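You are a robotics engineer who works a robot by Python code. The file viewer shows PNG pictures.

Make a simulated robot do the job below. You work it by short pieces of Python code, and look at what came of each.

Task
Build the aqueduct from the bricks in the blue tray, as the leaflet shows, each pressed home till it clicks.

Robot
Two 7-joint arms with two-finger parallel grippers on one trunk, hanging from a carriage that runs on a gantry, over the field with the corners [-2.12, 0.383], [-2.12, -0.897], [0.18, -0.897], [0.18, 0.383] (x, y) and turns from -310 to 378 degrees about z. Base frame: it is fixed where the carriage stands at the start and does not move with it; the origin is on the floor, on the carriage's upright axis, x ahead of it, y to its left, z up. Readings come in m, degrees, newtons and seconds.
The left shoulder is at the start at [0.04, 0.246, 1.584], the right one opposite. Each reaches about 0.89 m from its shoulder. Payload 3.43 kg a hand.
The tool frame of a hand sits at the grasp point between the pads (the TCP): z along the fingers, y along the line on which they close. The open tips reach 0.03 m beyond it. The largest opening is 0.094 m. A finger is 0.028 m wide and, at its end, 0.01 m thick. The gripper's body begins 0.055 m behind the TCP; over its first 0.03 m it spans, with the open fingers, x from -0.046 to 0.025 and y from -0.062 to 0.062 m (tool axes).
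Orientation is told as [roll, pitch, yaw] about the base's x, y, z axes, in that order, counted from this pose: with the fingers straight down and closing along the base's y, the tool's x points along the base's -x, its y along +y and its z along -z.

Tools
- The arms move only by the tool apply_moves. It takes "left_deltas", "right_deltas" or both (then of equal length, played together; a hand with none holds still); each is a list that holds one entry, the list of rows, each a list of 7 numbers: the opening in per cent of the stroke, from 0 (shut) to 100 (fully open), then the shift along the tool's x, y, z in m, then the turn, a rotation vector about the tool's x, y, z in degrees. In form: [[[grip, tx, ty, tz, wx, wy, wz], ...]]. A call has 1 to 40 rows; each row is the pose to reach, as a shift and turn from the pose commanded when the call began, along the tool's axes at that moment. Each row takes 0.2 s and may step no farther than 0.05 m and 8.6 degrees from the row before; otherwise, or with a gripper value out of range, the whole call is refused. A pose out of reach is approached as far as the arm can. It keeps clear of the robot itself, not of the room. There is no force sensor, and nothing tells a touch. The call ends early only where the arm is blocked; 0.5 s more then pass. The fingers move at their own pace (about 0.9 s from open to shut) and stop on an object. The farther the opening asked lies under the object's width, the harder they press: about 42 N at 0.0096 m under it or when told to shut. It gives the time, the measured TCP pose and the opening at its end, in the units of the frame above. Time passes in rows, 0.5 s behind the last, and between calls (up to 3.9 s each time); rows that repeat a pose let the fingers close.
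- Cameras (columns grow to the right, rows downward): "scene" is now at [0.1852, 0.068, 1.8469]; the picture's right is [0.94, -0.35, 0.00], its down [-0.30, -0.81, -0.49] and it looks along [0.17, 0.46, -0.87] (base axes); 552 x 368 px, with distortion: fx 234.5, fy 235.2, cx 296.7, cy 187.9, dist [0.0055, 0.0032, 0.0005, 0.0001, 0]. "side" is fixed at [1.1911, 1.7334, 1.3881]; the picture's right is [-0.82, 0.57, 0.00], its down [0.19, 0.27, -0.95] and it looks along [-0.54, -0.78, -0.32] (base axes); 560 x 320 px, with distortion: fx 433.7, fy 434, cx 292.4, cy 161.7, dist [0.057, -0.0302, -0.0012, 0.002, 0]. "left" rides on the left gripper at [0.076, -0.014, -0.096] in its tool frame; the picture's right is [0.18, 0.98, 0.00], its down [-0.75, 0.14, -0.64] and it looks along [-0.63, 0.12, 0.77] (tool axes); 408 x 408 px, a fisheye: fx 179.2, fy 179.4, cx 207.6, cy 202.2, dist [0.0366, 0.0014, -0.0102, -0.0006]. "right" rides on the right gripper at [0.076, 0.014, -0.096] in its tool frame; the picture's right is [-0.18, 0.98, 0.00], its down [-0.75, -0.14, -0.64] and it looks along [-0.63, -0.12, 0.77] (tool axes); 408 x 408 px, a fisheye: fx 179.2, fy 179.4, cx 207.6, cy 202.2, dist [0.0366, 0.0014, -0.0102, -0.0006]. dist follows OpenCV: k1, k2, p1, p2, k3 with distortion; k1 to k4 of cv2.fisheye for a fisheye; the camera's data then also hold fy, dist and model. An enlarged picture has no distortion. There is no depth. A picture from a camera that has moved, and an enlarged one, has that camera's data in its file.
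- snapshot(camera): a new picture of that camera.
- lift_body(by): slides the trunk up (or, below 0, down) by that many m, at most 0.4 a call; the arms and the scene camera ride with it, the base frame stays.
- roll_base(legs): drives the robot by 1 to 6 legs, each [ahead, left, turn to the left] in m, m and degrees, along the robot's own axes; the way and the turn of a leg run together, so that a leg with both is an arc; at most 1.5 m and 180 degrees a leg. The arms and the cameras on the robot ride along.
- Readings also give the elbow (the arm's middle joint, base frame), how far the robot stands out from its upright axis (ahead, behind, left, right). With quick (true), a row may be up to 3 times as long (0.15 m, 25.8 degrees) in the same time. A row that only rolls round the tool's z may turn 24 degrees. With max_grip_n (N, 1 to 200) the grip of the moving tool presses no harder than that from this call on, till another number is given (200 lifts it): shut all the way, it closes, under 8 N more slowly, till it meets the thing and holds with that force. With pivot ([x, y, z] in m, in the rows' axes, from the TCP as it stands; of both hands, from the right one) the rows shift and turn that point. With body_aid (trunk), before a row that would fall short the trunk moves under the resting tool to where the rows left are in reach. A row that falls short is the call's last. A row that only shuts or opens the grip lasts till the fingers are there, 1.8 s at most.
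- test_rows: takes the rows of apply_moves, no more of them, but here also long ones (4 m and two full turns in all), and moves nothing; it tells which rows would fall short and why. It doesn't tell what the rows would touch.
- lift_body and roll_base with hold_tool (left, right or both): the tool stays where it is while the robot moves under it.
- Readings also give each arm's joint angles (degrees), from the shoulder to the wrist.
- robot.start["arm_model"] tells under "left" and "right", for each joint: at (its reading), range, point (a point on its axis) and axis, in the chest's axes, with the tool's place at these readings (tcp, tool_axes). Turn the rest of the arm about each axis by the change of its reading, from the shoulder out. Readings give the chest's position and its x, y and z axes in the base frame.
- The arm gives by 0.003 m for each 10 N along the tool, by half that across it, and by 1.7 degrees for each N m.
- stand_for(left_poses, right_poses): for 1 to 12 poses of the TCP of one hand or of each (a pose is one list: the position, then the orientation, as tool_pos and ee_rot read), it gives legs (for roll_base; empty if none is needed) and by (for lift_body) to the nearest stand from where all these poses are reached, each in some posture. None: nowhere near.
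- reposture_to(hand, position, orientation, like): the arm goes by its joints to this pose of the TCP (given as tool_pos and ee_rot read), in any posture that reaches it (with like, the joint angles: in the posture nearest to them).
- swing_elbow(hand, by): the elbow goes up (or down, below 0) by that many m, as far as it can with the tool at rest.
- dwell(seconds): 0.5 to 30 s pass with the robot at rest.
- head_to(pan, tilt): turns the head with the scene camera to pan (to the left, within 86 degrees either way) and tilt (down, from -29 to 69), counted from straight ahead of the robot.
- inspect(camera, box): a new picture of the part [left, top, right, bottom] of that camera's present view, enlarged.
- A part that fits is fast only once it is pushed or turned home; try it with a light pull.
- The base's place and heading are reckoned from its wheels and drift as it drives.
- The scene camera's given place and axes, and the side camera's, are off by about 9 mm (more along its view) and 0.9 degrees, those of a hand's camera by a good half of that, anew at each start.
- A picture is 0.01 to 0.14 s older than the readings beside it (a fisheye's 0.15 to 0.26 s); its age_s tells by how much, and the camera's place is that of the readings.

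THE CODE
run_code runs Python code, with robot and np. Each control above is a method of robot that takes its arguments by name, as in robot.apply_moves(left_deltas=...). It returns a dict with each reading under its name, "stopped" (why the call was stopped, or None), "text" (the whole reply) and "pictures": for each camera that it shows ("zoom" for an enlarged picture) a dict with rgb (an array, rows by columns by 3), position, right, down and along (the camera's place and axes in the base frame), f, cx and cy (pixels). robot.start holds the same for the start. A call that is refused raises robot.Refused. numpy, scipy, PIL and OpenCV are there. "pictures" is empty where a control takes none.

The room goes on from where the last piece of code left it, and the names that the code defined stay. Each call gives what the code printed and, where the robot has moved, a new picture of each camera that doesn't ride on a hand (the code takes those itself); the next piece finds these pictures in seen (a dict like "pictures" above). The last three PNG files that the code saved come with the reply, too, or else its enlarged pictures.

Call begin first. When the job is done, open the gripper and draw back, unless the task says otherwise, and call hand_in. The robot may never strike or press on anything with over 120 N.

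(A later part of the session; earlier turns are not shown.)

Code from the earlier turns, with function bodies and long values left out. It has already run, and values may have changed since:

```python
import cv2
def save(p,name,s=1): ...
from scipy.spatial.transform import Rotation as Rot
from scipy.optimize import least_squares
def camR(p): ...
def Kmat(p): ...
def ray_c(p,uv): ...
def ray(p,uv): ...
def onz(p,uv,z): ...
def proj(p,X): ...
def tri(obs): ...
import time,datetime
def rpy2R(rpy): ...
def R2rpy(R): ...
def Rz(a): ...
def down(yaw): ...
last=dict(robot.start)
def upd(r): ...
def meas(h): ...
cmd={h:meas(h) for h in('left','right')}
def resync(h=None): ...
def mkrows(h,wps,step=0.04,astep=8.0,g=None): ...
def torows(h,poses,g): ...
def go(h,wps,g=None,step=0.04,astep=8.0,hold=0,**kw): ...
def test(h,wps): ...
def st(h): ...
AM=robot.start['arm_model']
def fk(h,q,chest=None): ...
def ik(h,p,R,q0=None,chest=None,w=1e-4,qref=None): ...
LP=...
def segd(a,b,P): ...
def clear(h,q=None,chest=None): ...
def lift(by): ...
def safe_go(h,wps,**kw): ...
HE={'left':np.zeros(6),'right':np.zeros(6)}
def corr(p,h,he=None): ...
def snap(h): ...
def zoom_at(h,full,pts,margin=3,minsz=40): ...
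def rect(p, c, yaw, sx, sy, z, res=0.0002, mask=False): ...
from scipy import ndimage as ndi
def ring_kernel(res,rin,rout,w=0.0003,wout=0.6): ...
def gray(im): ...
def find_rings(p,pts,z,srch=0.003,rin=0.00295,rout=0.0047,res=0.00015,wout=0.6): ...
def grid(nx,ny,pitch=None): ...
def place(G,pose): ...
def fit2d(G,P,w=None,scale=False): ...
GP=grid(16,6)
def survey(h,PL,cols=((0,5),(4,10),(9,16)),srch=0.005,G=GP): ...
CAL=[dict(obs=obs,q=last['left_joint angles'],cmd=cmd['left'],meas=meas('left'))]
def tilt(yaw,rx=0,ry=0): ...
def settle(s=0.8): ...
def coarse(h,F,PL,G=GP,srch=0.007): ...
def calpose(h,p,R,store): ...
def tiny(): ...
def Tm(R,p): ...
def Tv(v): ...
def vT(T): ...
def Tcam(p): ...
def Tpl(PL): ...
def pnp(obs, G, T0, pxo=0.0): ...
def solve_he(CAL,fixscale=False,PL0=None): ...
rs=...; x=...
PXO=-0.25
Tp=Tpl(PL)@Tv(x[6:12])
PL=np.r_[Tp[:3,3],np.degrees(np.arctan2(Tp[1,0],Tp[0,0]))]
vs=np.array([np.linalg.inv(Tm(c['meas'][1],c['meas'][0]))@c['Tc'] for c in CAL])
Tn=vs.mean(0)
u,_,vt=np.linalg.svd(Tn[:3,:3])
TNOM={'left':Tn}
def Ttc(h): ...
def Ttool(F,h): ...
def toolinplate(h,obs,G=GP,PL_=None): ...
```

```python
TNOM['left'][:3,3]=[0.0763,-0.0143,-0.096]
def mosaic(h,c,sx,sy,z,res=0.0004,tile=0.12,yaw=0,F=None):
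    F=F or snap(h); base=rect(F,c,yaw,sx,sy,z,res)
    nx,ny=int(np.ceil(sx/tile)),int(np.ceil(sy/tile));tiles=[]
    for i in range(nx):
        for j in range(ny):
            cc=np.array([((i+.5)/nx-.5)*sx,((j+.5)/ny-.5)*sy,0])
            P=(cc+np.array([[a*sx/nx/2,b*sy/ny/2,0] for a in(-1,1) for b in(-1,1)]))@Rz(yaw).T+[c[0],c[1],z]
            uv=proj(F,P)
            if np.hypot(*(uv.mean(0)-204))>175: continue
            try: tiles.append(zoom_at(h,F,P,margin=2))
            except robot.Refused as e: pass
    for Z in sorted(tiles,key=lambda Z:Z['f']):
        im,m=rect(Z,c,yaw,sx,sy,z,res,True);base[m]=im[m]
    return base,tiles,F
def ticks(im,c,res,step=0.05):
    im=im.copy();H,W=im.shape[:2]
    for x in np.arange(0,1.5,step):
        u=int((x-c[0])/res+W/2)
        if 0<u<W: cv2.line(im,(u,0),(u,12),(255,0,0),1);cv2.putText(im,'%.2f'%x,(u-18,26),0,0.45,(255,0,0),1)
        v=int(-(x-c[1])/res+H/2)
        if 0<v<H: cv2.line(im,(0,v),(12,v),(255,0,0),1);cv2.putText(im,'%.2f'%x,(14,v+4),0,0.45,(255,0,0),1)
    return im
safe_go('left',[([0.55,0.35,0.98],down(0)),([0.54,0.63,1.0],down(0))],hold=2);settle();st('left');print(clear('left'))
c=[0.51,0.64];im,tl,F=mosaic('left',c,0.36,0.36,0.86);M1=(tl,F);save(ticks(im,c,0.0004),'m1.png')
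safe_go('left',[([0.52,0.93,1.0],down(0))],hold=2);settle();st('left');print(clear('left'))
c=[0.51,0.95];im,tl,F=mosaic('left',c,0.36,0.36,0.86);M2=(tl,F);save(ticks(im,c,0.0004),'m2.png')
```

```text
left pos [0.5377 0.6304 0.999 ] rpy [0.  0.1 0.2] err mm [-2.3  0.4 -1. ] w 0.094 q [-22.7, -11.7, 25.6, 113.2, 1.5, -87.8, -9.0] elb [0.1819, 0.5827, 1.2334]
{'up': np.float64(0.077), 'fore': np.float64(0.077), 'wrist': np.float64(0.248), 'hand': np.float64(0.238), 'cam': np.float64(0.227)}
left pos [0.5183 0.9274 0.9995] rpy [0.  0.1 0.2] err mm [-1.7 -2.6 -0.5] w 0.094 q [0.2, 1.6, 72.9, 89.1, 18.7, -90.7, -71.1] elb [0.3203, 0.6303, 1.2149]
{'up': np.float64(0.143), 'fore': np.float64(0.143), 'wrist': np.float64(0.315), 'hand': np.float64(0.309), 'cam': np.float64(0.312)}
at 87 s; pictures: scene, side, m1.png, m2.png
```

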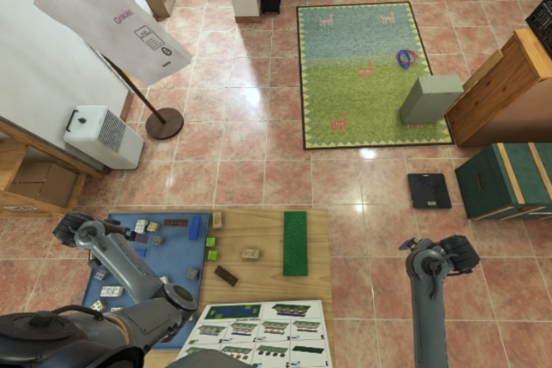

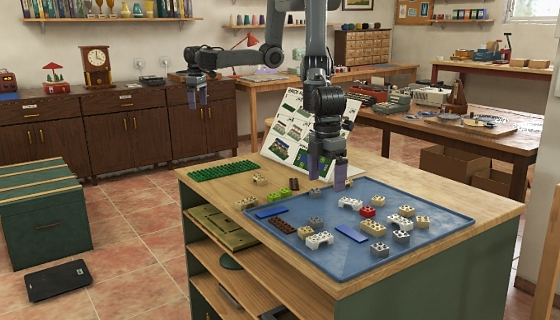

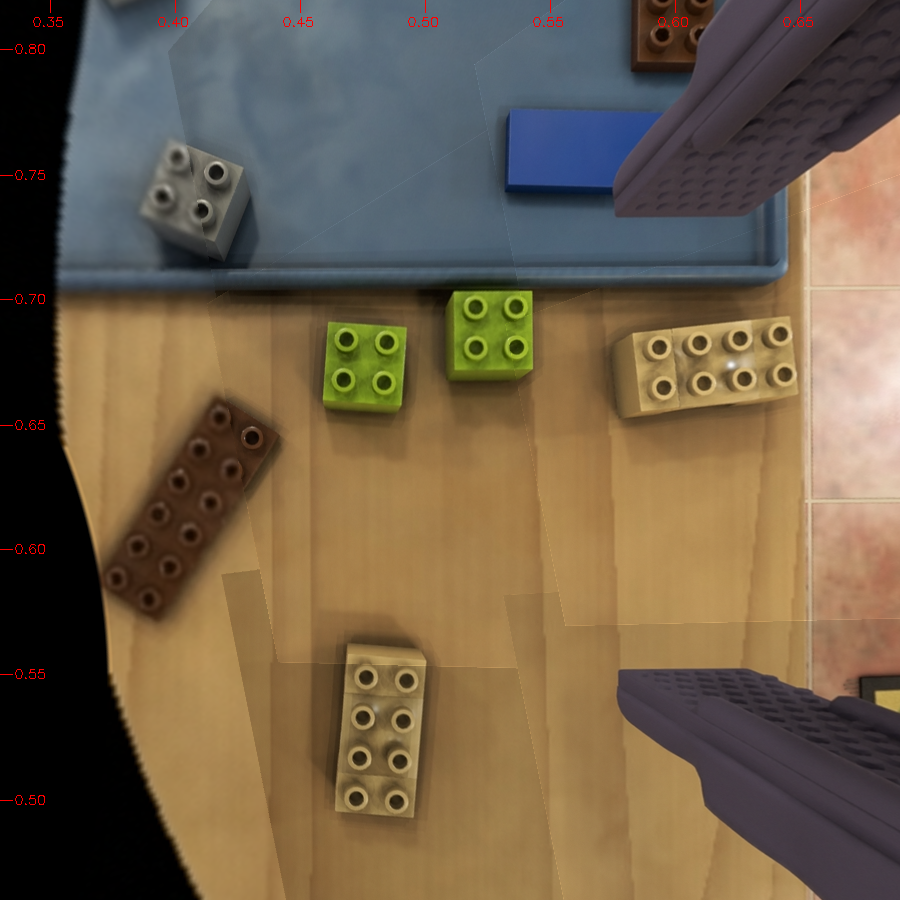

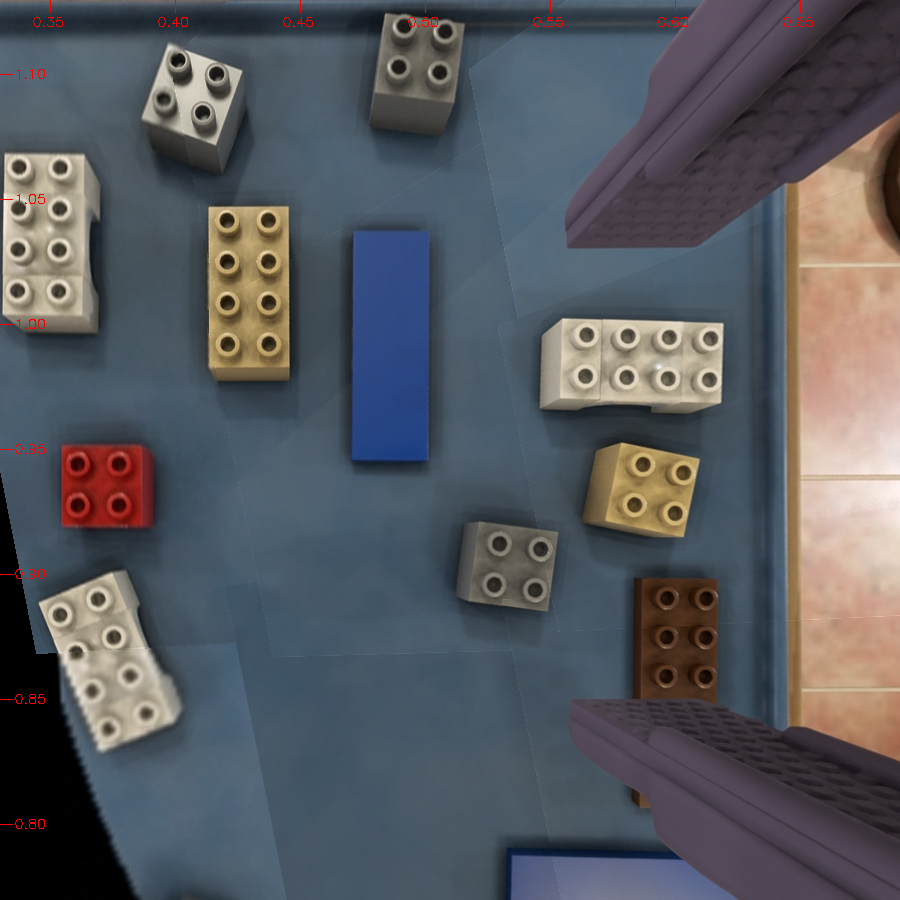

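```python
safe_go('left',[([0.36,0.97,1.0],down(0))],hold=2);settle();st('left');print(clear('left'))
c=[0.33,0.97];im,tl,F=mosaic('left',c,0.30,0.36,0.87);M3=(tl,F);save(ticks(im,c,0.0004),'m1.png')
safe_go('left',[([0.38,0.85,1.0],down(-60))],hold=2);settle();st('left');print(clear('left'))
c=[0.35,0.78];im,tl,F=mosaic('left',c,0.36,0.30,0.87);M4=(tl,F);save(ticks(im,c,0.0004),'m2.png')
save(F,'l.png',2)
```

```text
left pos [0.3571 0.9681 0.9978] rpy [0.  0.1 0.2] err mm [-2.9 -1.9 -2.2] w 0.094 q [0.3, -2.6, 99.2, 93.5, 9.0, -90.9, -87.7] elb [0.3004, 0.613, 1.216]
{'up': np.float64(0.124), 'fore': np.float64(0.124), 'wrist': np.float64(0.24), 'hand': np.float64(0.253), 'cam': np.float64(0.274)}
STOPPED: stopped in row 8 (left hand): the arm was blocked (arm near the robot's body); the commanded pose is now the measured one
time: 92.0
left_tool_pos: [0.3754, 0.8729, 0.996]
left_ee_rot: [1.2, -0.1, -46.9]
left_width: 0.094
left_joint angles: [1.3, -12.6, 84.8, 102.4, 59.4, -87.7, -170.8]
left_elbow: [0.2961, 0.5523, 1.223]
right_tool_pos: [0.4469, -0.0387, 1.0411]
right_ee_rot: [0.1, -0.2, -50.4]
right_width: 0.0942
right_joint angles: [0.2, 9.2, -11.6, 96.5, 62.7, -100.1, -20.6]
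right_elbow: [0.1388, 0.0804, 1.2226]
left joints allow a turn about the tool's z of: [10.0, -360.0]
trunk travel left (down, up): [-0.712, 0.069]
robot x, y, heading: [0.1722, 0.3791, -20.3]
stands out: [0.454, 0.094, 0.595, 0.358]
chest position: [0.1742, 0.3799, 1.5598]
chest axes: [[0.9371, -0.349, 0.0], [0.349, 0.9371, -0.0003], [0.0001, 0.0003, 1.0]]
head pan, tilt: [20.1, 68.7]
stopped in row 8 (left hand): the arm was blocked (arm near the robot's body); the commanded pose is now the measured one
Traceback (most recent call last):
  File "code22", line 4, in <module>
    safe_go('left',[([0.38,0.85,1.0],down(-60))],hold=2);settle();st('left');print(clear('left'))
    ~~~~~~~^^^^^^^^^^^^^^^^^^^^^^^^^^^^^^^^^^^^^^^^^^^^^
  File "code13", line 9, in safe_go
    return go(h,wps,**kw)
  File "code5", line 48, in go
    print(r['text']); raise RuntimeError('stopped')
                      ^^^^^^^^^^^^^^^^^^^^^^^^^^^^^
RuntimeError: stopped
at 92 s; pictures: scene, side, m1.png
```

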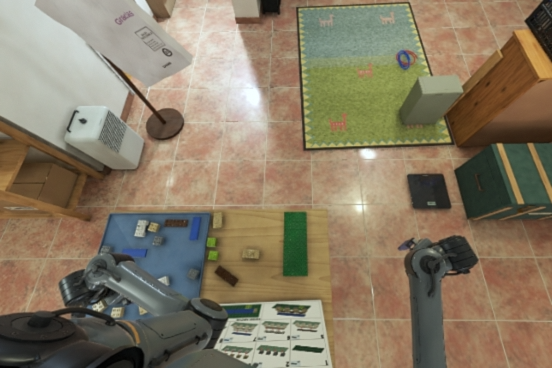

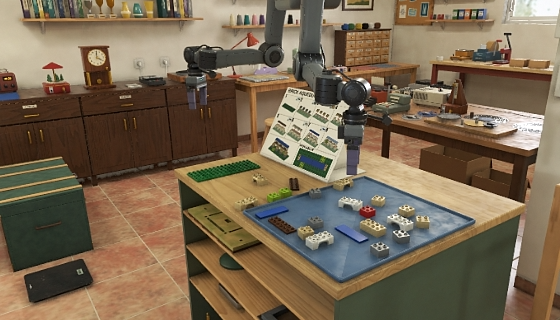

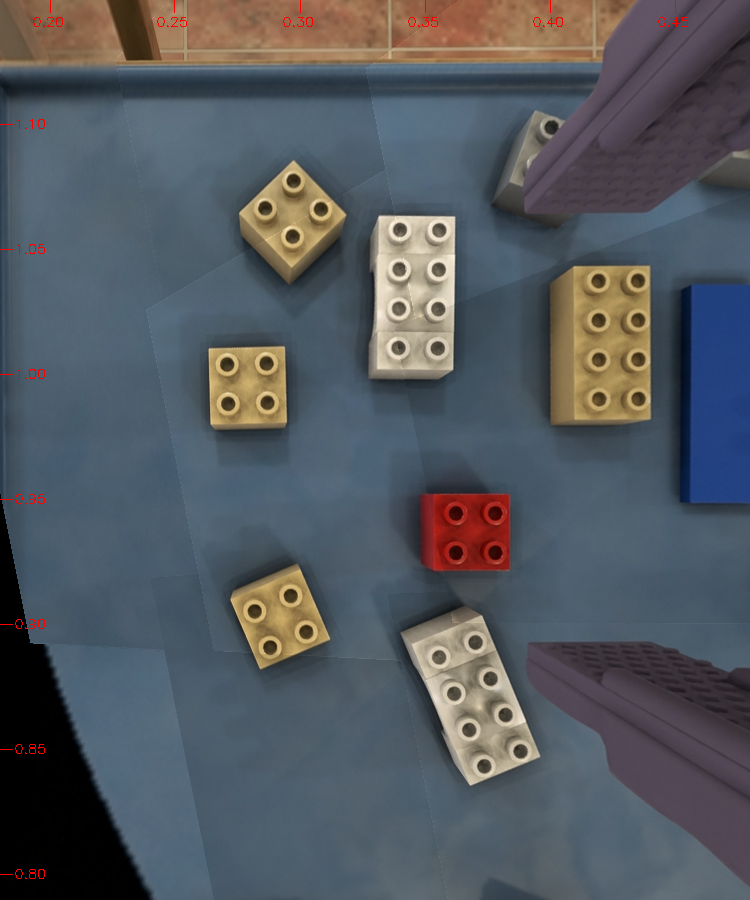

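```python
resync('left')
safe_go('left',[([0.37,0.93,1.0],down(-15))],hold=2,step=0.02,astep=5);st('left')
safe_go('left',[([0.37,0.95,1.0],down(30))],hold=2,step=0.02,astep=5);st('left')
r=robot.inspect(camera='side',box=[260,0,400,110]);save(r['pictures']['zoom'],'z1.png',1.5)
```

```text
left pos [0.3699 0.9292 0.9997] rpy [  0.1   0.  -14.9] err mm [-0.1 -0.8 -0.3] w 0.094 q [-0.7, -2.6, 85.7, 92.9, 64.2, -90.6, -144.4] elb [0.3007, 0.6138, 1.2196]
left pos [0.3693 0.9494 0.999 ] rpy [-0.1  0.  30. ] err mm [-0.7 -0.6 -1. ] w 0.094 q [0.1, 2.2, 87.1, 87.8, 70.8, -90.1, -107.4] elb [0.3147, 0.6362, 1.2173]
at 96 s; pictures: scene, side, z1.png
```

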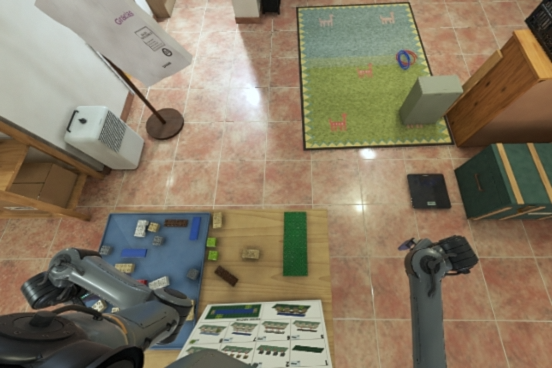

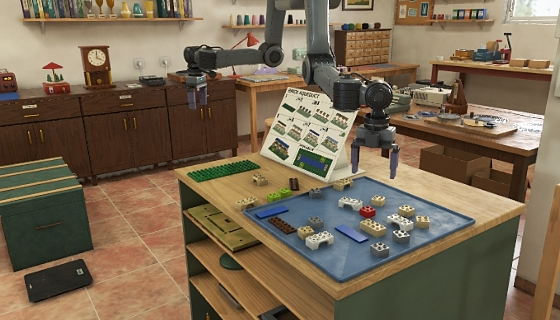

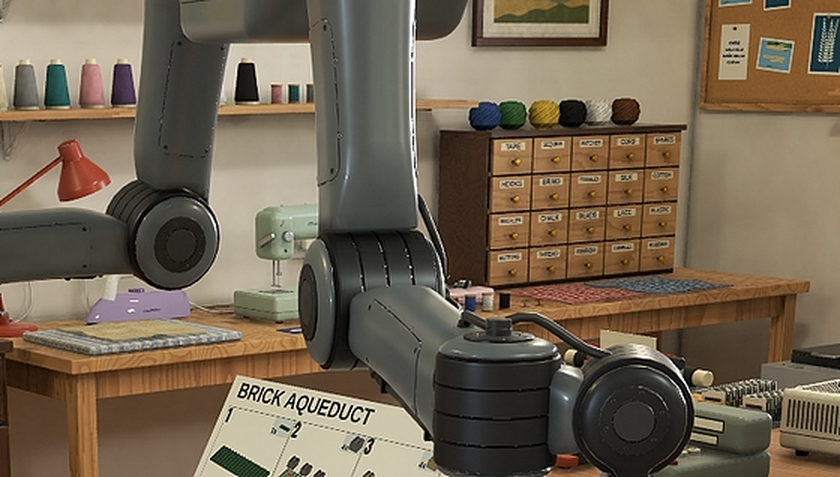

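```python
def rings_obs(Z,G,pose,srch,smin=0.15,idx=None):
    P=place(G,pose);idx=range(len(G)) if idx is None else idx
    return [dict(i=i,X=o[0],s=o[1],uv=proj(Z,o[0])[0],cam=Z['raw'],Z=Z) for i,o in zip(idx,find_rings(Z,P[list(idx)],pose[2],srch)) if o is not None and o[1]>smin]
def fit4(obs,G,pose,zfix=None):
    d=np.array([ray(o['Z'],o['uv'])[0] for o in obs]);C=np.array([o['Z']['position'] for o in obs]);Gi=G[[o['i'] for o in obs]]
    def f(v):
        v=v.copy()
        if zfix is not None: v[2]=zfix
        c=place(Gi,v)-C;return (c-d*(c*d).sum(1)[:,None]).ravel()*1000
    s=least_squares(f,np.array(pose,float),loss='soft_l1',f_scale=0.08,x_scale=[.001,.001,.001,1])
    v=s.x.copy()
    if zfix is not None: v[2]=zfix
    return v,np.sqrt((s.fun**2).mean()*1.5)
G22,G24,G26=grid(2,2),grid(4,2),grid(6,2)
BR={'G1':(G22,[0.406,0.748,0.866,-22],M1),'G2':(G22,[0.535,0.903,0.866,-7],M2),'G3':(G22,[0.406,1.089,0.866,-20],M2),'G4':(G22,[0.497,1.103,0.866,-6],M2),
'T1':(G22,[0.590,0.933,0.866,-12],M2),'T2':(G22,[0.297,1.067,0.866,45],M3),'T3':(G22,[0.279,0.996,0.866,1],M3),'T4':(G22,[0.292,0.901,0.866,22],M3),
'W1':(G24,[0.586,0.985,0.866,-1],M2),'W2':(G24,[0.348,1.034,0.866,90],M3),'W3':(G24,[0.373,0.867,0.866,112],M3),
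'A1':(G24,[0.483,0.526,0.864,86],M1),'A2':(G24,[0.615,0.674,0.864,7],M1),'B1':(G26,[0.402,0.615,0.851,57],M1),'B2':(G26,[0.608,0.857,0.853,90],M2),
'E1':(G22,[0.476,0.674,0.864,-3],M1),'E2':(G22,[0.526,0.687,0.864,0],M1),'X24':(G24,[0.428,1.014,0.866,90],M2),'RED':(G22,[0.371,0.936,0.866,0],M3)}
POSE={}
for k,(G,g,M) in BR.items():
    obs=[]
    for Z in M[0]: obs+=rings_obs(Z,G,g,0.005,0.3)
    if len({o['i'] for o in obs})<3: print(k,'few',len(obs));POSE[k]=np.array(g,float);continue
    v,rms=fit4(obs,G,g);POSE[k]=v;print(k,v,len(obs),round(rms,3))
tiny()
```

```text
G1 few 1
G2 [ 0.5342  0.9035  0.8674 -7.5384] 10 0.039
G3 [  0.4075   1.0888   0.8684 -19.6553] 6 0.039
G4 [ 0.4972  1.1043  0.8671 -7.5496] 8 0.032
T1 [  0.5889   0.9337   0.8675 -11.6922] 6 0.021
T2 [ 0.2974  1.0681  0.8668 43.9992] 8 0.057
T3 [0.2788 0.9973 0.8662 1.5172] 10 0.05
T4 [ 0.2923  0.9003  0.866  23.2337] 10 0.064
W1 [ 0.5846  0.9846  0.8676 -1.7318] 16 0.027
W2 [ 0.3487  1.0357  0.8661 89.2817] 19 0.028
W3 [  0.3735   0.8668   0.8662 112.4798] 17 0.018
A1 [ 0.4824  0.5252  0.863  85.2974] 8 0.008
A2 [0.6167 0.6747 0.8633 6.3071] 10 0.036
B1 few 1
B2 few 0
E1 [ 0.476   0.6748  0.8628 -3.9599] 7 0.006
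E2 [0.5277 0.6882 0.8628 0.4836] 6 0.011
X24 [ 0.4297  1.0139  0.867  90.2705] 17 0.023
RED [0.3717 0.9365 0.8663 0.1178] 8 0.014
at 96 s; pictures: n.png
```

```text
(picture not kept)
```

```python
SH=0.0036;BH=0.0192;PH=0.0064
def wire(nx,ny,H,sh=None,studs=True,gap=0.0002):
    sh=SH if sh is None else sh
    a,b=nx*0.008-gap/2,ny*0.008-gap/2;L=[]
    c=np.array([[a,b],[-a,b],[-a,-b],[a,-b],[a,b]])
    for z in(-sh,-sh-H): L.append(np.c_[c,np.full(5,z)])
    for p in c[:4]: L.append(np.array([[*p,-sh],[*p,-sh-H]]))
    if studs:
        t=np.linspace(0,2*np.pi,25)
        for g in grid(nx,ny): L.append(g+np.c_[0.0047*np.cos(t),0.0047*np.sin(t),0*t])
    return L
def overlay(Z,items,s=2,im=None):
    im=cv2.resize(Z['rgb'],None,fx=s,fy=s,interpolation=cv2.INTER_CUBIC) if im is None else im
    for L,T,col in items:
        for l in L:
            uv=(proj(Z,l@T[:3,:3].T+T[:3,3])+0.5)*s-0.5
            if np.abs(uv).max()<1e4: cv2.polylines(im,[np.round(uv*16).astype(np.int32)],False,col,1,cv2.LINE_AA,4)
    return im
def boxpts(nx,ny,H,T): 
    return np.vstack(wire(nx,ny,H,studs=False)+[grid(nx,ny)])@T[:3,:3].T+T[:3,3]
settle();F=snap('left')
ims=[]
for k,nx,H in(('X24',4,BH),('W2',4,BH)):
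    Z=zoom_at('left',F,boxpts(nx,2,H,Tpl(POSE[k])),margin=3)
    v,rms=fit4(rings_obs(Z,grid(nx,2),POSE[k],0.005),grid(nx,2),POSE[k]);print(k,v,rms)
    save(overlay(Z,[(wire(nx,2,H),Tpl(v),(255,0,0))],3),k+'.png')
```

```text
X24 [ 0.4296  1.0148  0.8684 90.2742] 0.009149204886130814
W2 [ 0.3484  1.0354  0.8688 89.3122] 0.014669631324927988
at 97 s; pictures: scene, side, X24.png, W2.png
```

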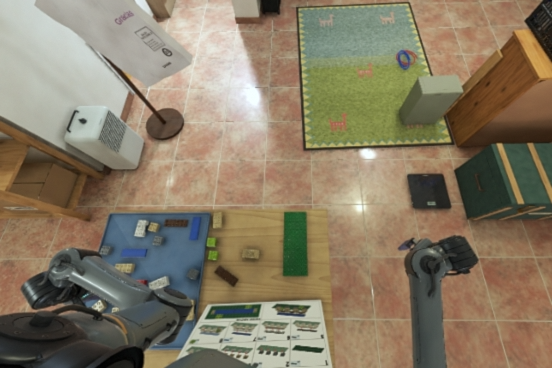

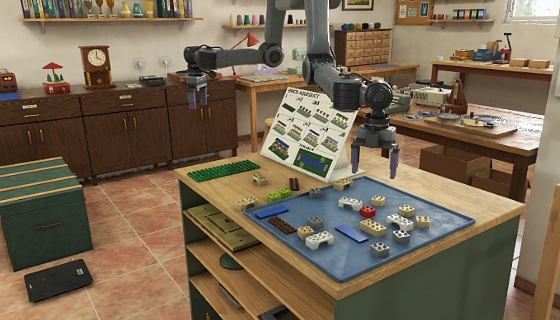

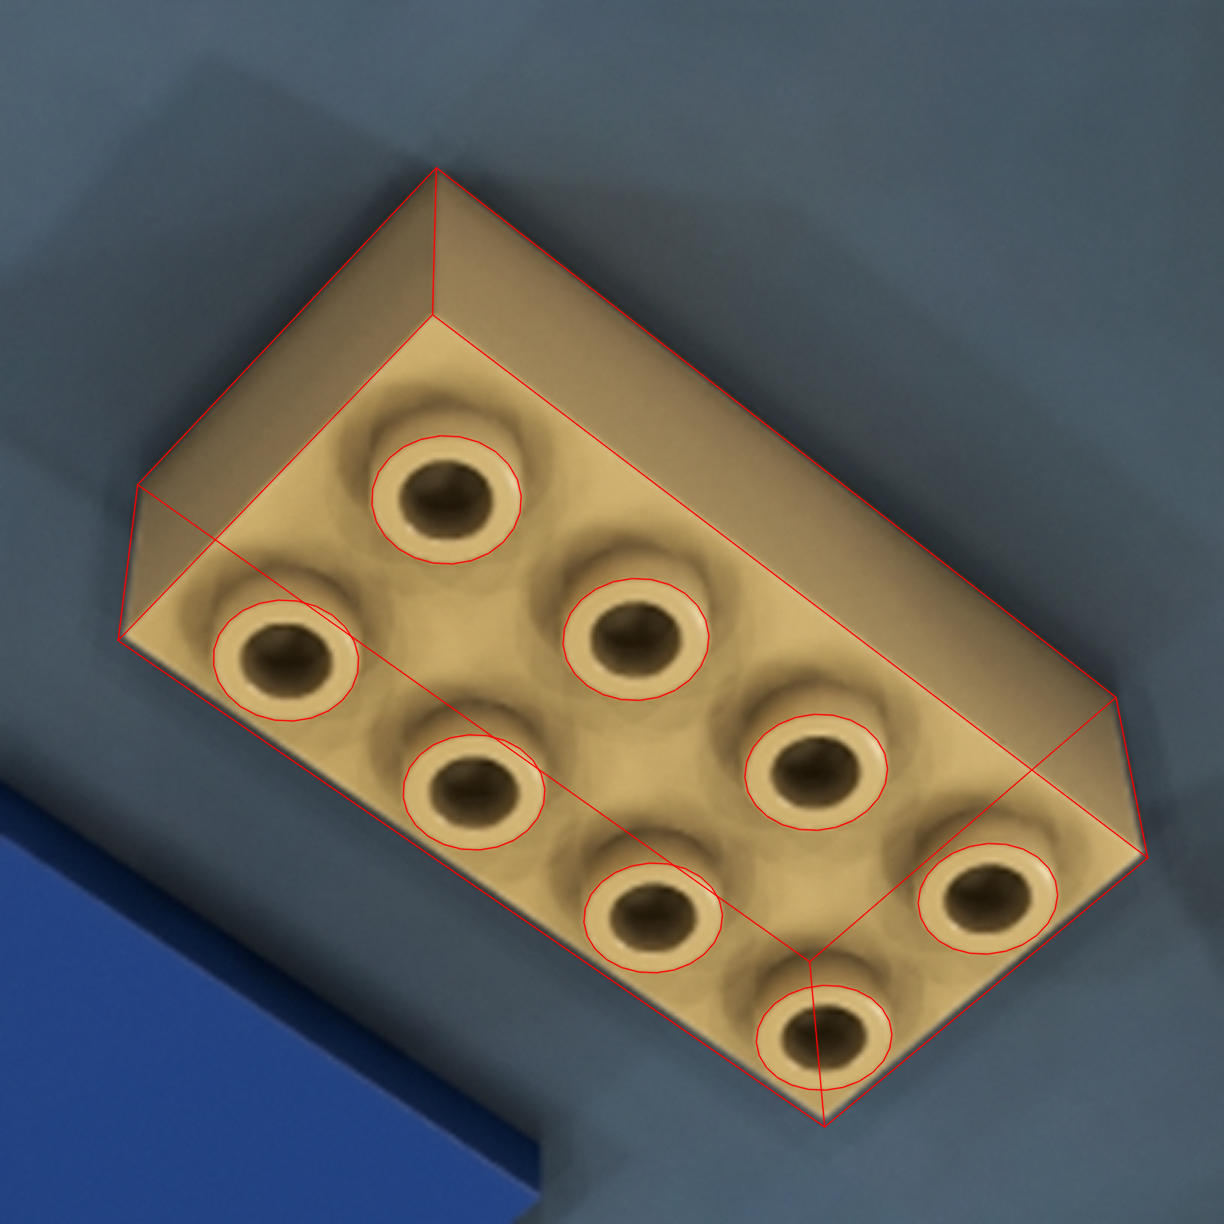

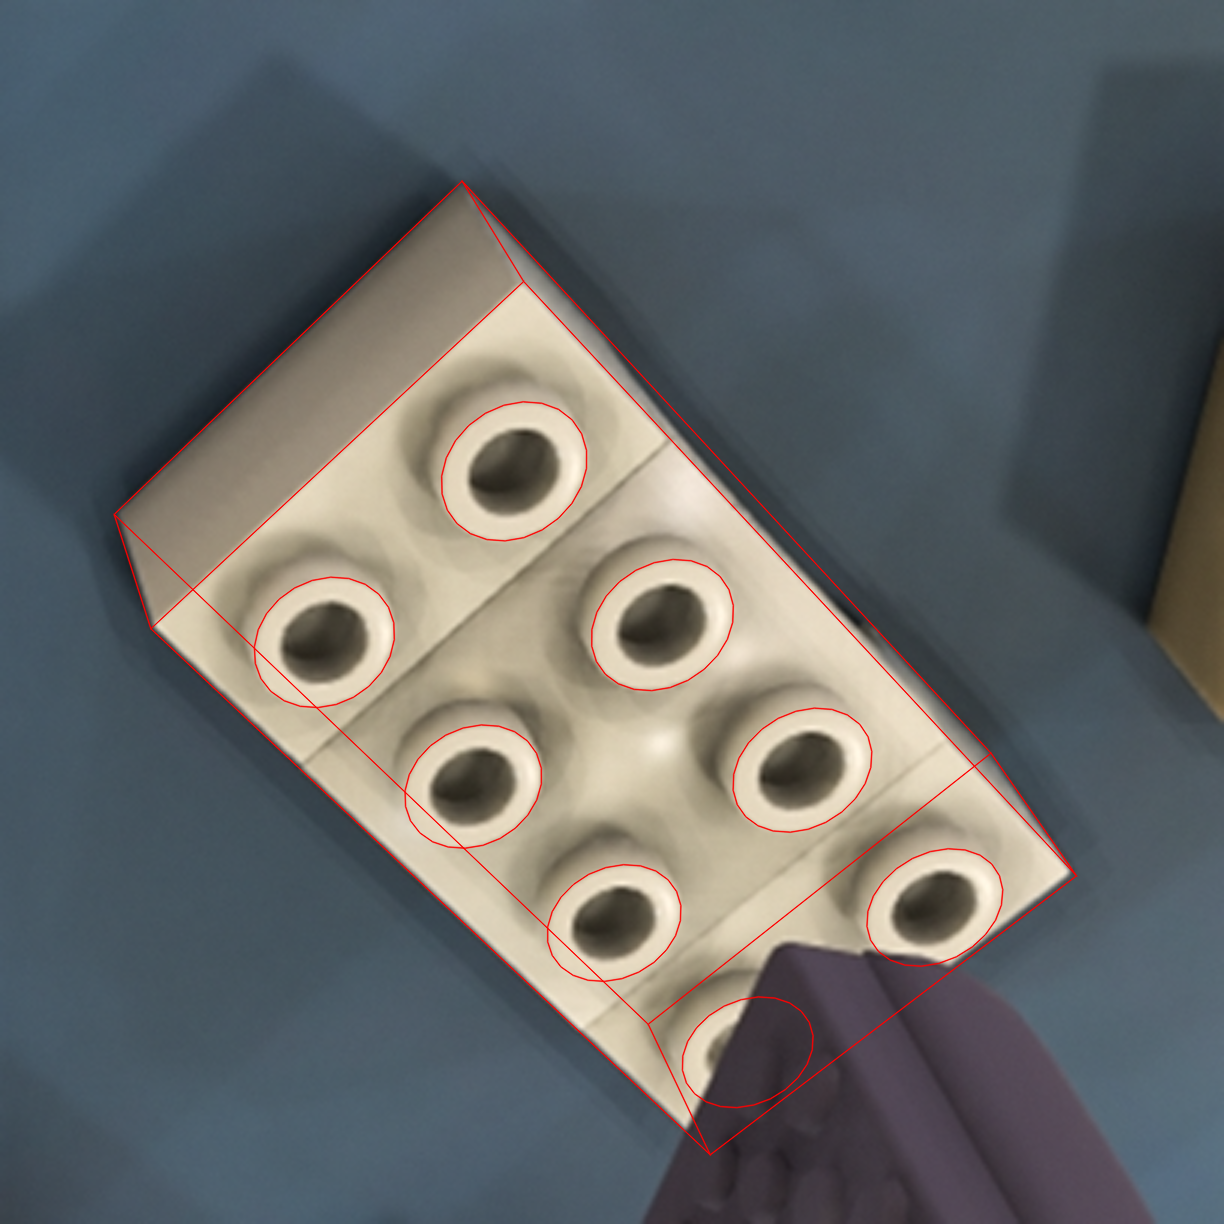

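```python
def edge_pts(Z,a,b,n=20,srch=4,t0=0.1,t1=0.9,minmag=3):
    # strongest edge across the projected segment a-b; returns (t, uv, magnitude)
    im=Z.setdefault('_f',cv2.GaussianBlur(Z['rgb'].astype(np.float32),(0,0),0.6))
    t=np.linspace(t0,t1,n);P=a+t[:,None]*(b-a);uv=proj(Z,P)
    d=uv[-1]-uv[0];d/=np.linalg.norm(d);nr=np.array([-d[1],d[0]])
    s=np.arange(-srch,srch+0.01,0.25);out=[]
    H,W=im.shape[:2]
    for ti,u in zip(t,uv):
        if not(srch<u[0]<W-1-srch and srch<u[1]<H-1-srch): continue
        q=(u+s[None,:,None]*nr+np.arange(-2,3)[:,None,None]*d).astype(np.float32)
        v=cv2.remap(im,q[...,0],q[...,1],cv2.INTER_CUBIC).mean(0)
        g=np.linalg.norm(ndi.gaussian_filter1d(v,2,axis=0,order=1,mode='nearest'),axis=1)*4
        i=g.argmax()
        if i<2 or i>len(s)-3 or g[i]<minmag: continue
        di=0.5*(g[i-1]-g[i+1])/(g[i-1]-2*g[i]+g[i+1])
        out.append((ti,u+(s[i]+di*0.25)*nr,g[i]))
    return out
def edge_res(Z,a,b,uvs):
    # distance (mm) of the viewing rays from the 3D line a-b
    d=ray(Z,uvs);n=np.cross(d,(b-a)/np.linalg.norm(b-a));n/=np.linalg.norm(n,axis=1)[:,None]
    return n@(a-np.array(Z['position']))*1000
def boxedges(T,hx,hy,ztop,zbot,C):
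    # visible edges of a box seen from C: list of (name, local a, local b)
    c=np.linalg.inv(T)@np.r_[C,1];E=[]
    cs=[(hx,-hy),(hx,hy),(-hx,hy),(-hx,-hy)];vis=[c[0]>hx,c[1]>hy,c[0]<-hx,c[1]<-hy]
    for i in range(4):
        a,b=cs[i],cs[(i+1)%4]
        E.append((('top',i),np.array([*a,ztop]),np.array([*b,ztop])))
        if vis[i]: E.append((('bot',i),np.array([*a,zbot]),np.array([*b,zbot])))
    return E
def app(T,p): return p@T[:3,:3].T+T[:3,3]
Z=zoom_at('left',F,boxpts(4,2,BH,Tpl(POSE['X24'])),margin=3)
v,rms=fit4(rings_obs(Z,G24,POSE['X24'],0.005),G24,POSE['X24']);T=Tpl(v)
E=boxedges(T,0.0319,0.0159,-0.0045,-0.0237,Z['position'])
D={nm:np.array([e[1] for e in edge_pts(Z,app(T,a),app(T,b),srch=3)]) for nm,a,b in E}
def f(x): return np.concatenate([edge_res(Z,app(T,a),app(T,b),D[nm]) for nm,a,b in boxedges(T,0.032-x[0]/2,0.016-x[0]/2,-x[1],-x[1]-x[2],Z['position']) if len(D[nm])])
s=least_squares(f,[0.0002,0.0045,0.0192],loss='soft_l1',f_scale=0.05,x_scale=0.001);print('gap, stud, body',s.x*1000,np.median(abs(s.fun)),{k:len(d) for k,d in D.items()})
# the blue tile next to it
Zt=zoom_at('left',F,boxpts(6,2,PH,Tpl([0.488,0.995,0.854,90])),margin=6);save(Zt,'z1.png',2)
```

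```text
gap, stud, body [ 0.4572  4.163  18.7451] 0.010688267738974556 {('top', 0): 20, ('top', 1): 20, ('bot', 1): 20, ('top', 2): 20, ('bot', 2): 20, ('top', 3): 20}
at 97 s; pictures: z1.png
```

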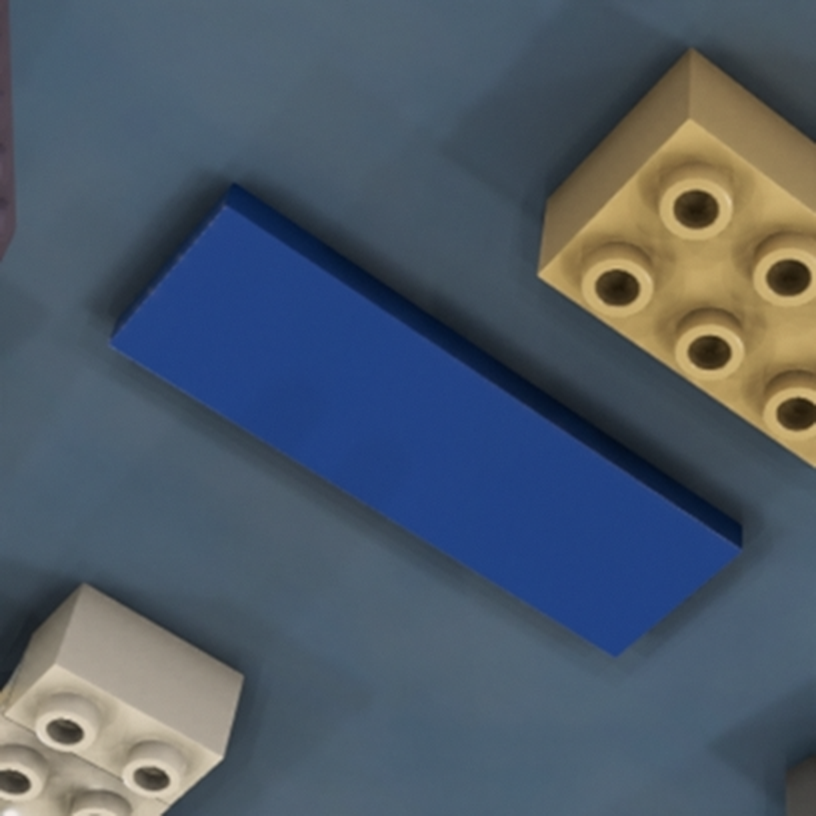

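```python
SH=0.0044
def chest_at(z=None):
    c=np.array(last['chest position'],float)
    if z is not None: c[2]=z
    return c,np.array(last['chest axes']).T
_A={h:np.array(AM[h]['axis'])/np.linalg.norm(AM[h]['axis'],axis=1)[:,None] for h in AM}
_P={h:np.array(AM[h]['point']) for h in AM}
_K={h:[np.array([[0,-a[2],a[1]],[a[2],0,-a[0]],[-a[1],a[0],0]]) for a in _A[h]] for h in AM}
def fk(h,q,chest=None):
    m=AM[h];c,C=chest_at() if chest is None else chest
    R=C.copy();t=c.copy();pts=[]
    for i in range(7):
        p=_P[h][i];pts.append(R@p+t);th=np.radians(q[i]-m['at'][i]);K=_K[h][i]
        Ri=np.eye(3)+np.sin(th)*K+(1-np.cos(th))*K@K
        t=t+R@(p-Ri@p);R=R@Ri
    return R@np.array(m['tcp'])+t,R@np.array(m['tool_axes']).T,np.array(pts)
def pen(h,q,J):
    pos=lambda v:max(v,0.)
    cl=min(segd(J[1],J[3],LP[::3]),segd(J[3],J[4],LP[::3]),segd(J[4],J[5],LP[::3]))-0.06
    return np.array([pos(4-q[1])/5,q[4]/50,pos(abs(q[4])-60)/8,pos(abs(q[6])-130)/15,pos(-q[5]-94)/4,pos(35-q[3])/10,pos(q[3]-128)/6,pos(abs(q[2])-115)/15,pos(-45-q[0])/8,pos(0.07-cl)/0.015,q[1]/80])
def best_ik(h,p,R,chest=None,seeds=None):
    chest=chest_at() if chest is None else chest
    rg=np.array(AM[h]['range']);best=None
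    for q0 in seeds or ([0,10,-25,80,0,-80,40],[0,15,70,70,0,-75,-50],[0,15,70,70,0,-75,60],[-25,15,20,100,0,-75,0]):
        def f(q):
            a,B,J=fk(h,q,chest);E=B@R.T
            return np.r_[(a-p)*3000,1000*Rot.from_matrix(E).as_rotvec(),pen(h,q,J)]
        s=least_squares(f,np.clip(np.array(q0,float),rg[:,0]+4.1,rg[:,1]-4.1),bounds=(rg[:,0]+4,rg[:,1]-4),x_scale=30,max_nfev=80)
        if best is None or s.cost<best.cost: best=s
    return best.x,best.cost
YAW={'G1':[68],'G2':[-7.5],'G3':[70.3],'G4':[82.5],'T1':[78.3],'T2':[134,-46],'T3':[91.5,1.5],'T4':[23,113],'A1':[85.3,-94.7],'A2':[6.3],'A3':[0,180],'B1':[57],'B2':[90],'W1':[-1.7],'W2':[89.3],'W3':[112.5],'L1':[0],'L2':[90]}
POSE['A3']=np.array([0.29,0.74,0.867,5]);POSE['L1']=np.array([0.58,0.765,0.85,0]);POSE['L2']=np.array([0.488,0.995,0.85,90])
t=time.time()
for k,ys in YAW.items():
    for y in ys:
        s=k+' %d: '%y
        for cz in(1.56,1.46):
            q,c=best_ik('left',np.r_[POSE[k][:2],0.88],down(y),chest_at(cz));s+=' | %s %.1f'%(np.round(q).astype(int),c)
        print(s)
for x,z in((0.43,0.885),(0.623,0.885),(0.46,0.99),(0.59,0.99)):
    s='place %.2f %.2f'%(x,z)
    for cz in(1.62,1.56,1.50):
        q,c=best_ik('left',np.array([x,0.35,z]),down(0),chest_at(cz));s+=' | %s %.1f'%(np.round(q).astype(int),c)
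    print(s)
print(time.time()-t)
```

```text
G1 68:  | [-39   4  31  92 -37 -52  96] 0.3 | [-48  11  34 111 -62 -54 128] 0.9
G2 -7:  | [  1   5  73  65   0 -70 -60] 0.0 | [ -2   2  77  86 -30 -86 -34] 0.3
G3 70:  | [ -6  39 100  12   0 -51  -7] 3.3 | [ -3  21  98  60   0 -81  -7] 0.0
G4 82:  | [  1  42  89  10   0 -51  14] 3547.2 | [  1  31  89  45   0 -76  14] 0.1
T1 78:  | [  6  16  69  49   1 -66  28] 0.0 | [  3   9  69  75   0 -85  29] 0.0
T2 134:  | [ -9  22 112  40  -1 -63  45] 0.0 | [ -5  14 111  69   0 -84  44] 0.0
T2 -46:  | [ -13   21  108   39  -12  -62 -121] 0.1 | [  -6   13  112   69   -6  -84 -131] 0.0
T3 91:  | [ -3   7 113  62   0 -69  -1] 0.0 | [  0   2 112  85  11 -87 -11] 0.1
T3 1:  | [ -5   6 111  62  -7 -69 -83] 0.0 | [   0    2  112   85   11  -87 -101] 0.1
T4 23:  | [-46   7  49  75 -47 -35  39] 0.4 | [-52   3  59  95 -65 -40  53] 1.5
T4 113:  | [ 17   2 126  77  36 -64 -27] 0.6 | [  7  -6 105  95  65 -84 -37] 3.0
A1 85:  | [-26   4  -3  93  -6 -66 115] 0.0 | [-26  11   3 110 -61 -78 168] 8.0
A1 -94:  | [-26   4  -3  93  -6 -66 -65] 0.0 | [-23  17  -2 108 -69 -74   3] 1.7
A2 6:  | [ -8   4  29  75 -19 -69  16] 0.1 | [ -6   1  41  92 -61 -85  47] 0.9
A3 0:  | [-45  56 -38  97  -1 -30  85] 0.2 | [-45  77 -52 118   9 -37  97] 0.5
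A3 180:  | [-45  56 -38  97  -1 -30 -95] 0.2 | [-45  77 -52 118   9 -37 -83] 0.5
B1 57:  | [-41   5   7  99 -16 -57  89] 0.1 | [-47  16   9 118 -44 -65 124] 0.4
B2 90:  | [  4   7  60  61   0 -69  50] 0.0 | [  1   3  61  84  -8 -87  57] 0.1
W1 -1:  | [  8  26  72  34   1 -61 -56] 0.1 | [  5  16  73  66   0 -83 -55] 0.0
W2 89:  | [ -4  15 104  51   0 -66   6] 0.0 | [ -2   9 104  76   0 -85   6] 0.0
W3 112:  | [-34   4  53  79 -47 -49 125] 0.5 | [  6 -11  89  98  67 -83 -23] 5.8
L1 0:  | [-10   3  44  75 -25 -68   0] 0.1 | [ -6   0  58  91 -63 -84  25] 1.3
L2 90:  | [  2  16  85  51   0 -67  25] 0.0 | [  1   9  85  76   0 -85  26] 0.0
place 0.43 0.89 | [ -7   5 -40  69   1 -60  60] 0.0 | [-11   9 -40  85   1 -71  61] 0.0 | [-13  11 -40  97  -1 -80  63] 0.0
place 0.62 0.89 | [ 23   3 -37  35 -24 -49  73] 0.2 | [ 11   3 -23  60 -20 -68  61] 0.1 | [  7   2 -17  75 -24 -80  61] 0.2
place 0.46 0.99 | [-11   8 -35  92   1 -78  56] 0.0 | [-13   9 -35 104   0 -88  57] 0.0 | [-13  11 -37 114   5 -97  54] 0.3
place 0.59 0.99 | [  2   3 -20  77 -18 -78  58] 0.1 | [ -1   1 -19  90  -5 -89  44] 0.2 | [ -1   2 -23 100  12 -98  32] 0.6
53.87923073768616
at 97 s; pictures: none, as the robot has not moved
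```

```python
H='left'
def pct(w): return float(np.clip(w/0.094*100,0,100))
def lowest(p,R): return min((p+R@[x,y,0.03])[2] for x in(-0.05,0.05) for y in(-0.03,0.03))
def transit(p,R,zmin,h='left',seeds=None,q=None,verbose=True):
    p=np.array(p,float)
    if q is None: q,c=best_ik(h,p,R,seeds=seeds)
    else: c=0
    q0=np.array(last[h+'_joint angles']);path=[q0+(q-q0)*t for t in np.linspace(0,1,21)]
    f=[fk(h,x) for x in path];lo=min(lowest(a,B) for a,B,_ in f);cl=min(min(clear(h,x).values()) for x in path)
    if verbose: print('transit q',np.round(q).astype(int),'cost %.1f lowest %.3f leaflet %.3f'%(c,lo,cl))
    if c>8 or lo<zmin or cl<0.025: raise RuntimeError('unsafe transit')
    r=upd(robot.reposture_to(hand=h,position=[float(x) for x in p],orientation=[float(x) for x in R2rpy(R)],like=[float(x) for x in q]))
    if r.get('stopped'): print(r['text']);resync(h);raise RuntimeError('stopped')
    t0=r['time'];settle(0.6);resync(h);cmd[h]=((cmd[h][0]+p)/2 if np.linalg.norm(cmd[h][0]-p)<0.002 else cmd[h][0],cmd[h][1])
    if verbose: print('   at',meas(h)[0],last[h+'_ee_rot'],np.round(last[h+'_joint angles']).astype(int),'t',t0)
def setgrip(w,h='left',**kw):
    return go(h,[cmd[h]],g=pct(w),**kw)
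def rel(d,dR=None,about=None,h='left',step=0.015,hold=1,wait=0.5,**kw):
    p,R=cmd[h];dR=np.eye(3) if dR is None else dR;about=p if about is None else about
    r=go(h,[(about+dR@(p-about)+np.array(d,float),dR@R)],step=step,astep=5,hold=hold,**kw)
    if wait: settle(wait)
    return r
def hidden(C,P,boxes):
    # which of the points P are hidden from C by any box (T, lo, hi)
    out=np.zeros(len(P),bool)
    for T,lo,hi in boxes:
        Ti=np.linalg.inv(T);c=app(Ti,np.array(C));p=app(Ti,P);d=p-c;d[abs(d)<1e-12]=1e-12
        a,b=(np.array(lo)-c)/d,(np.array(hi)-c)/d
        t0=np.minimum(a,b).max(1);t1=np.maximum(a,b).min(1)
        out|=(t0<t1)&(t0<0.999)&(t1>0)
    return out
def handboxes(F,h='left'):
    T=Ttool(F,h);w=last[h+'_width']/2
    B=[(T,[-0.05,-0.07,-0.09],[0.027,0.07,-0.053])]
    for s in(1,-1):
        for th,z1 in((0.0115,0.031),(0.018,0.012)):
            ys=sorted([s*w,s*(w+th)]);B.append((T,[-0.0145,ys[0],-0.06],[0.0145,ys[1],z1]))
    return B
_ring=np.array([[0,0,0]]+[[0.0052*np.cos(a),0.0052*np.sin(a),0] for a in np.arange(8)*np.pi/4])
def vis_studs(F,P,boxes):
    hid=hidden(F['position'],(P[:,None]+_ring).reshape(-1,3),boxes).reshape(len(P),-1).any(1)
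    uv=proj(F,P);return np.where(~hid&(np.hypot(uv[:,0]-204,uv[:,1]-204)<188))[0]
def locate(name,nx,F=None,srch=0.005,show=None,h='left',smin=0.15):
    F=F or snap(h);G=grid(nx,2);g=POSE[name]
    Z=zoom_at(h,F,boxpts(nx,2,BH,Tpl(g)),margin=5)
    for it in range(2):
        idx=vis_studs(F,place(G,g),handboxes(F,h))
        obs=rings_obs(Z,G,g,srch if it==0 else 0.0015,smin,idx)
        if len(obs)<3: save(Z,'fail.png',2);raise RuntimeError('few studs %d of %d'%(len(obs),len(idx)))
        g,rms=fit4(obs,G,g)
    POSE[name]=g
    Tt=Ttool(F,h);b=np.linalg.inv(Tt)@Tpl(g)
    print(name,'pose',g,'n',len(obs),'rms %.3f'%rms,'in tool mm',np.round(b[:3,3]*1000,2))
    if show: save(overlay(Z,[(wire(nx,2,BH if name[0]!='B' else PH,gap=0.0004),Tpl(g),(255,0,0))],2),show)
    if rms>0.12: save(Z,'fail.png',2);raise RuntimeError('bad fit')
    return g,Tt,F
def wrap(a,m=360): return (a+m/2)%m-m/2
def yaw_of(R): return R2rpy(R)[2]
def servo_pick(g,Tt,dz,sym,off=(0,0),h='left',step=0.015):
    # bring the TCP to dz above the stud tops, upright, fingers square to the brick; off in tool x, y
    y=yaw_of(Tt[:3,:3]);y+=wrap(g[3]-y,sym);Rd=down(y)
    pd=np.array(g[:3])+[0,0,dz]+Rd@[off[0],off[1],0]
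    d=pd-Tt[:3,3];dR=Rd@Tt[:3,:3].T
    if np.hypot(*d[:2])>0.002 and d[2]<-0.005:
        rel([d[0],d[1],0],dR,wait=0,hold=1);rel([0,0,d[2]],step=step)
    else: rel(d,dR,step=step)
    return d
setgrip(0.044)
transit(np.r_[POSE['G2'][:2],0.95],down(-7.5),0.90)
g,Tt,F=locate('G2',2,show='z1.png');save(F,'l.png',2);print(last['left_width'])
```

```text
transit q [ -3   2  74  81 -22 -81 -39] cost 0.2 lowest 0.920 leaflet 0.134
   at [0.5339 0.9038 0.9496] [0.1, 0.1, -7.2] [ -3   2  74  81 -21 -82 -40] t 100.6
G2 pose [ 0.5338  0.9031  0.8668 -7.5471] n 4 rms 0.001 in tool mm [-0.36  0.38 83.01]
0.0437
at 101 s; pictures: scene, side, z1.png, l.png
```

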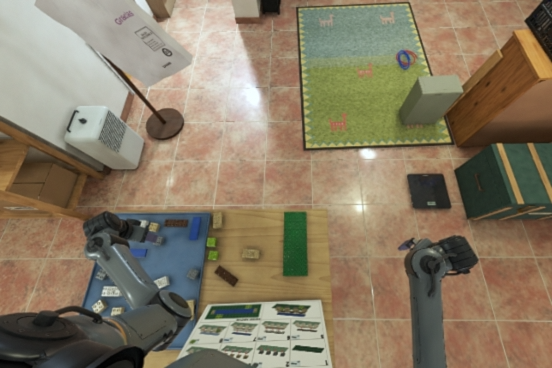

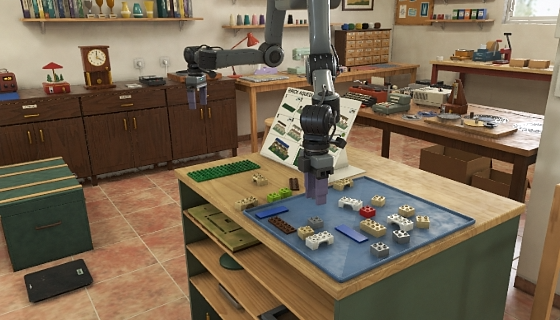

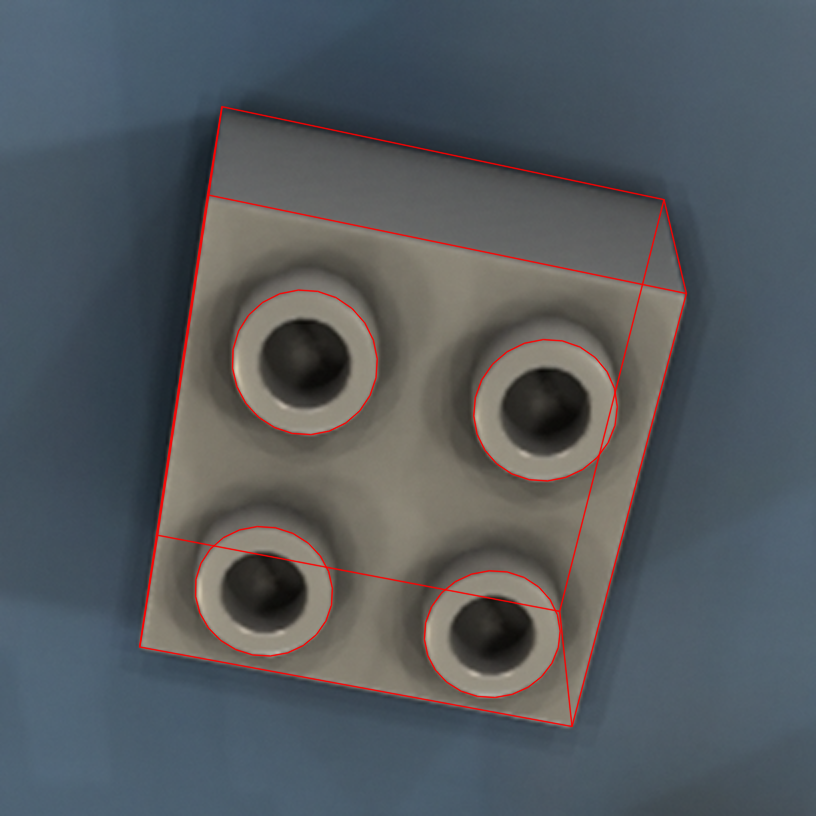

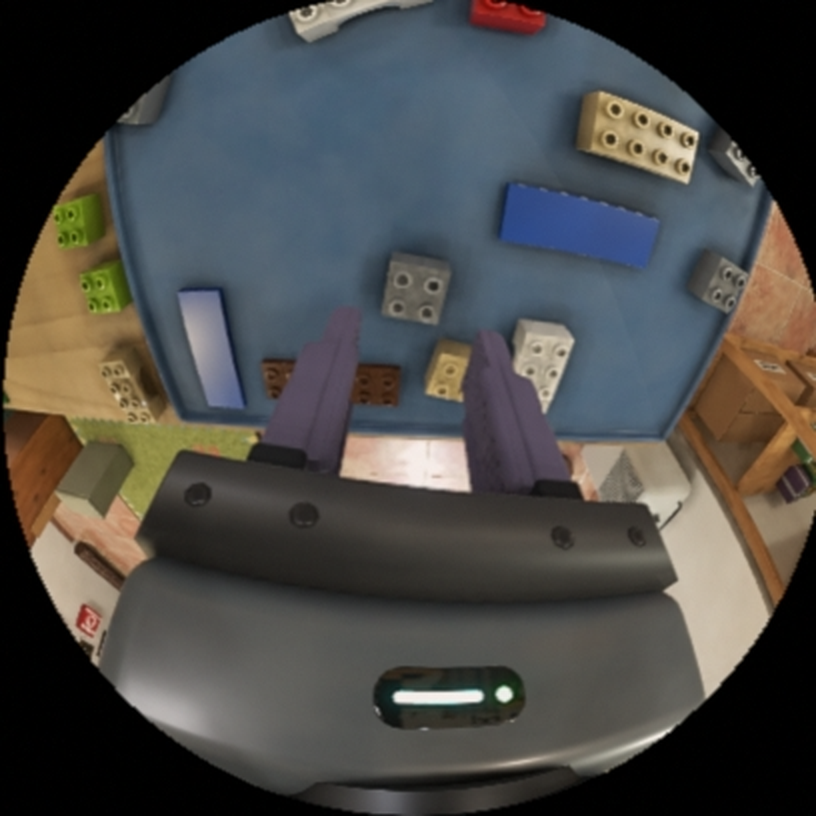

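```python
def fingerwire(w):
    L=[]
    for s in(1,-1):
        L.append(np.array([[0.014,s*w/2,-0.03],[0.014,s*w/2,0.03],[-0.014,s*w/2,0.03],[-0.014,s*w/2,-0.03]]))
        L.append(np.array([[0.014,s*w/2,0.03],[0.014,s*(w/2+0.01),0.03],[0.014,s*(w/2+0.01),0.0]]))
    return L
Z=zoom_at('left',F,app(Tt,np.array([[0.014,0.035,0.03],[0.014,-0.035,0.03],[0.014,0.035,0.0],[-0.014,-0.035,0.0]])),margin=4)
save(overlay(Z,[(fingerwire(last['left_width']),Tt,(255,255,0))],3),'z1.png')
servo_pick(g,Tt,0.036,90)
g,Tt,F=locate('G2',2)
servo_pick(g,Tt,0.0144,90,step=0.008)
g,Tt,F=locate('G2',2,show='z2.png');st('left')
```

```text
G2 pose [ 0.5339  0.9048  0.8678 -7.486 ] n 4 rms 0.025 in tool mm [ 0.12  0.21 35.07]
G2 pose [ 0.5344  0.9037  0.867  -7.5351] n 4 rms 0.032 in tool mm [-0.19  0.07 14.61]
left pos [0.5333 0.9052 0.8823] rpy [ 0.  -0.1 -7.5] err mm [-1.1  0.8  0.2] w 0.0437 q [-3.7, 7.0, 68.7, 64.7, -16.9, -69.0, -39.8] elb [0.3141, 0.6648, 1.2262]
at 104 s; pictures: scene, side, z1.png, z2.png
```

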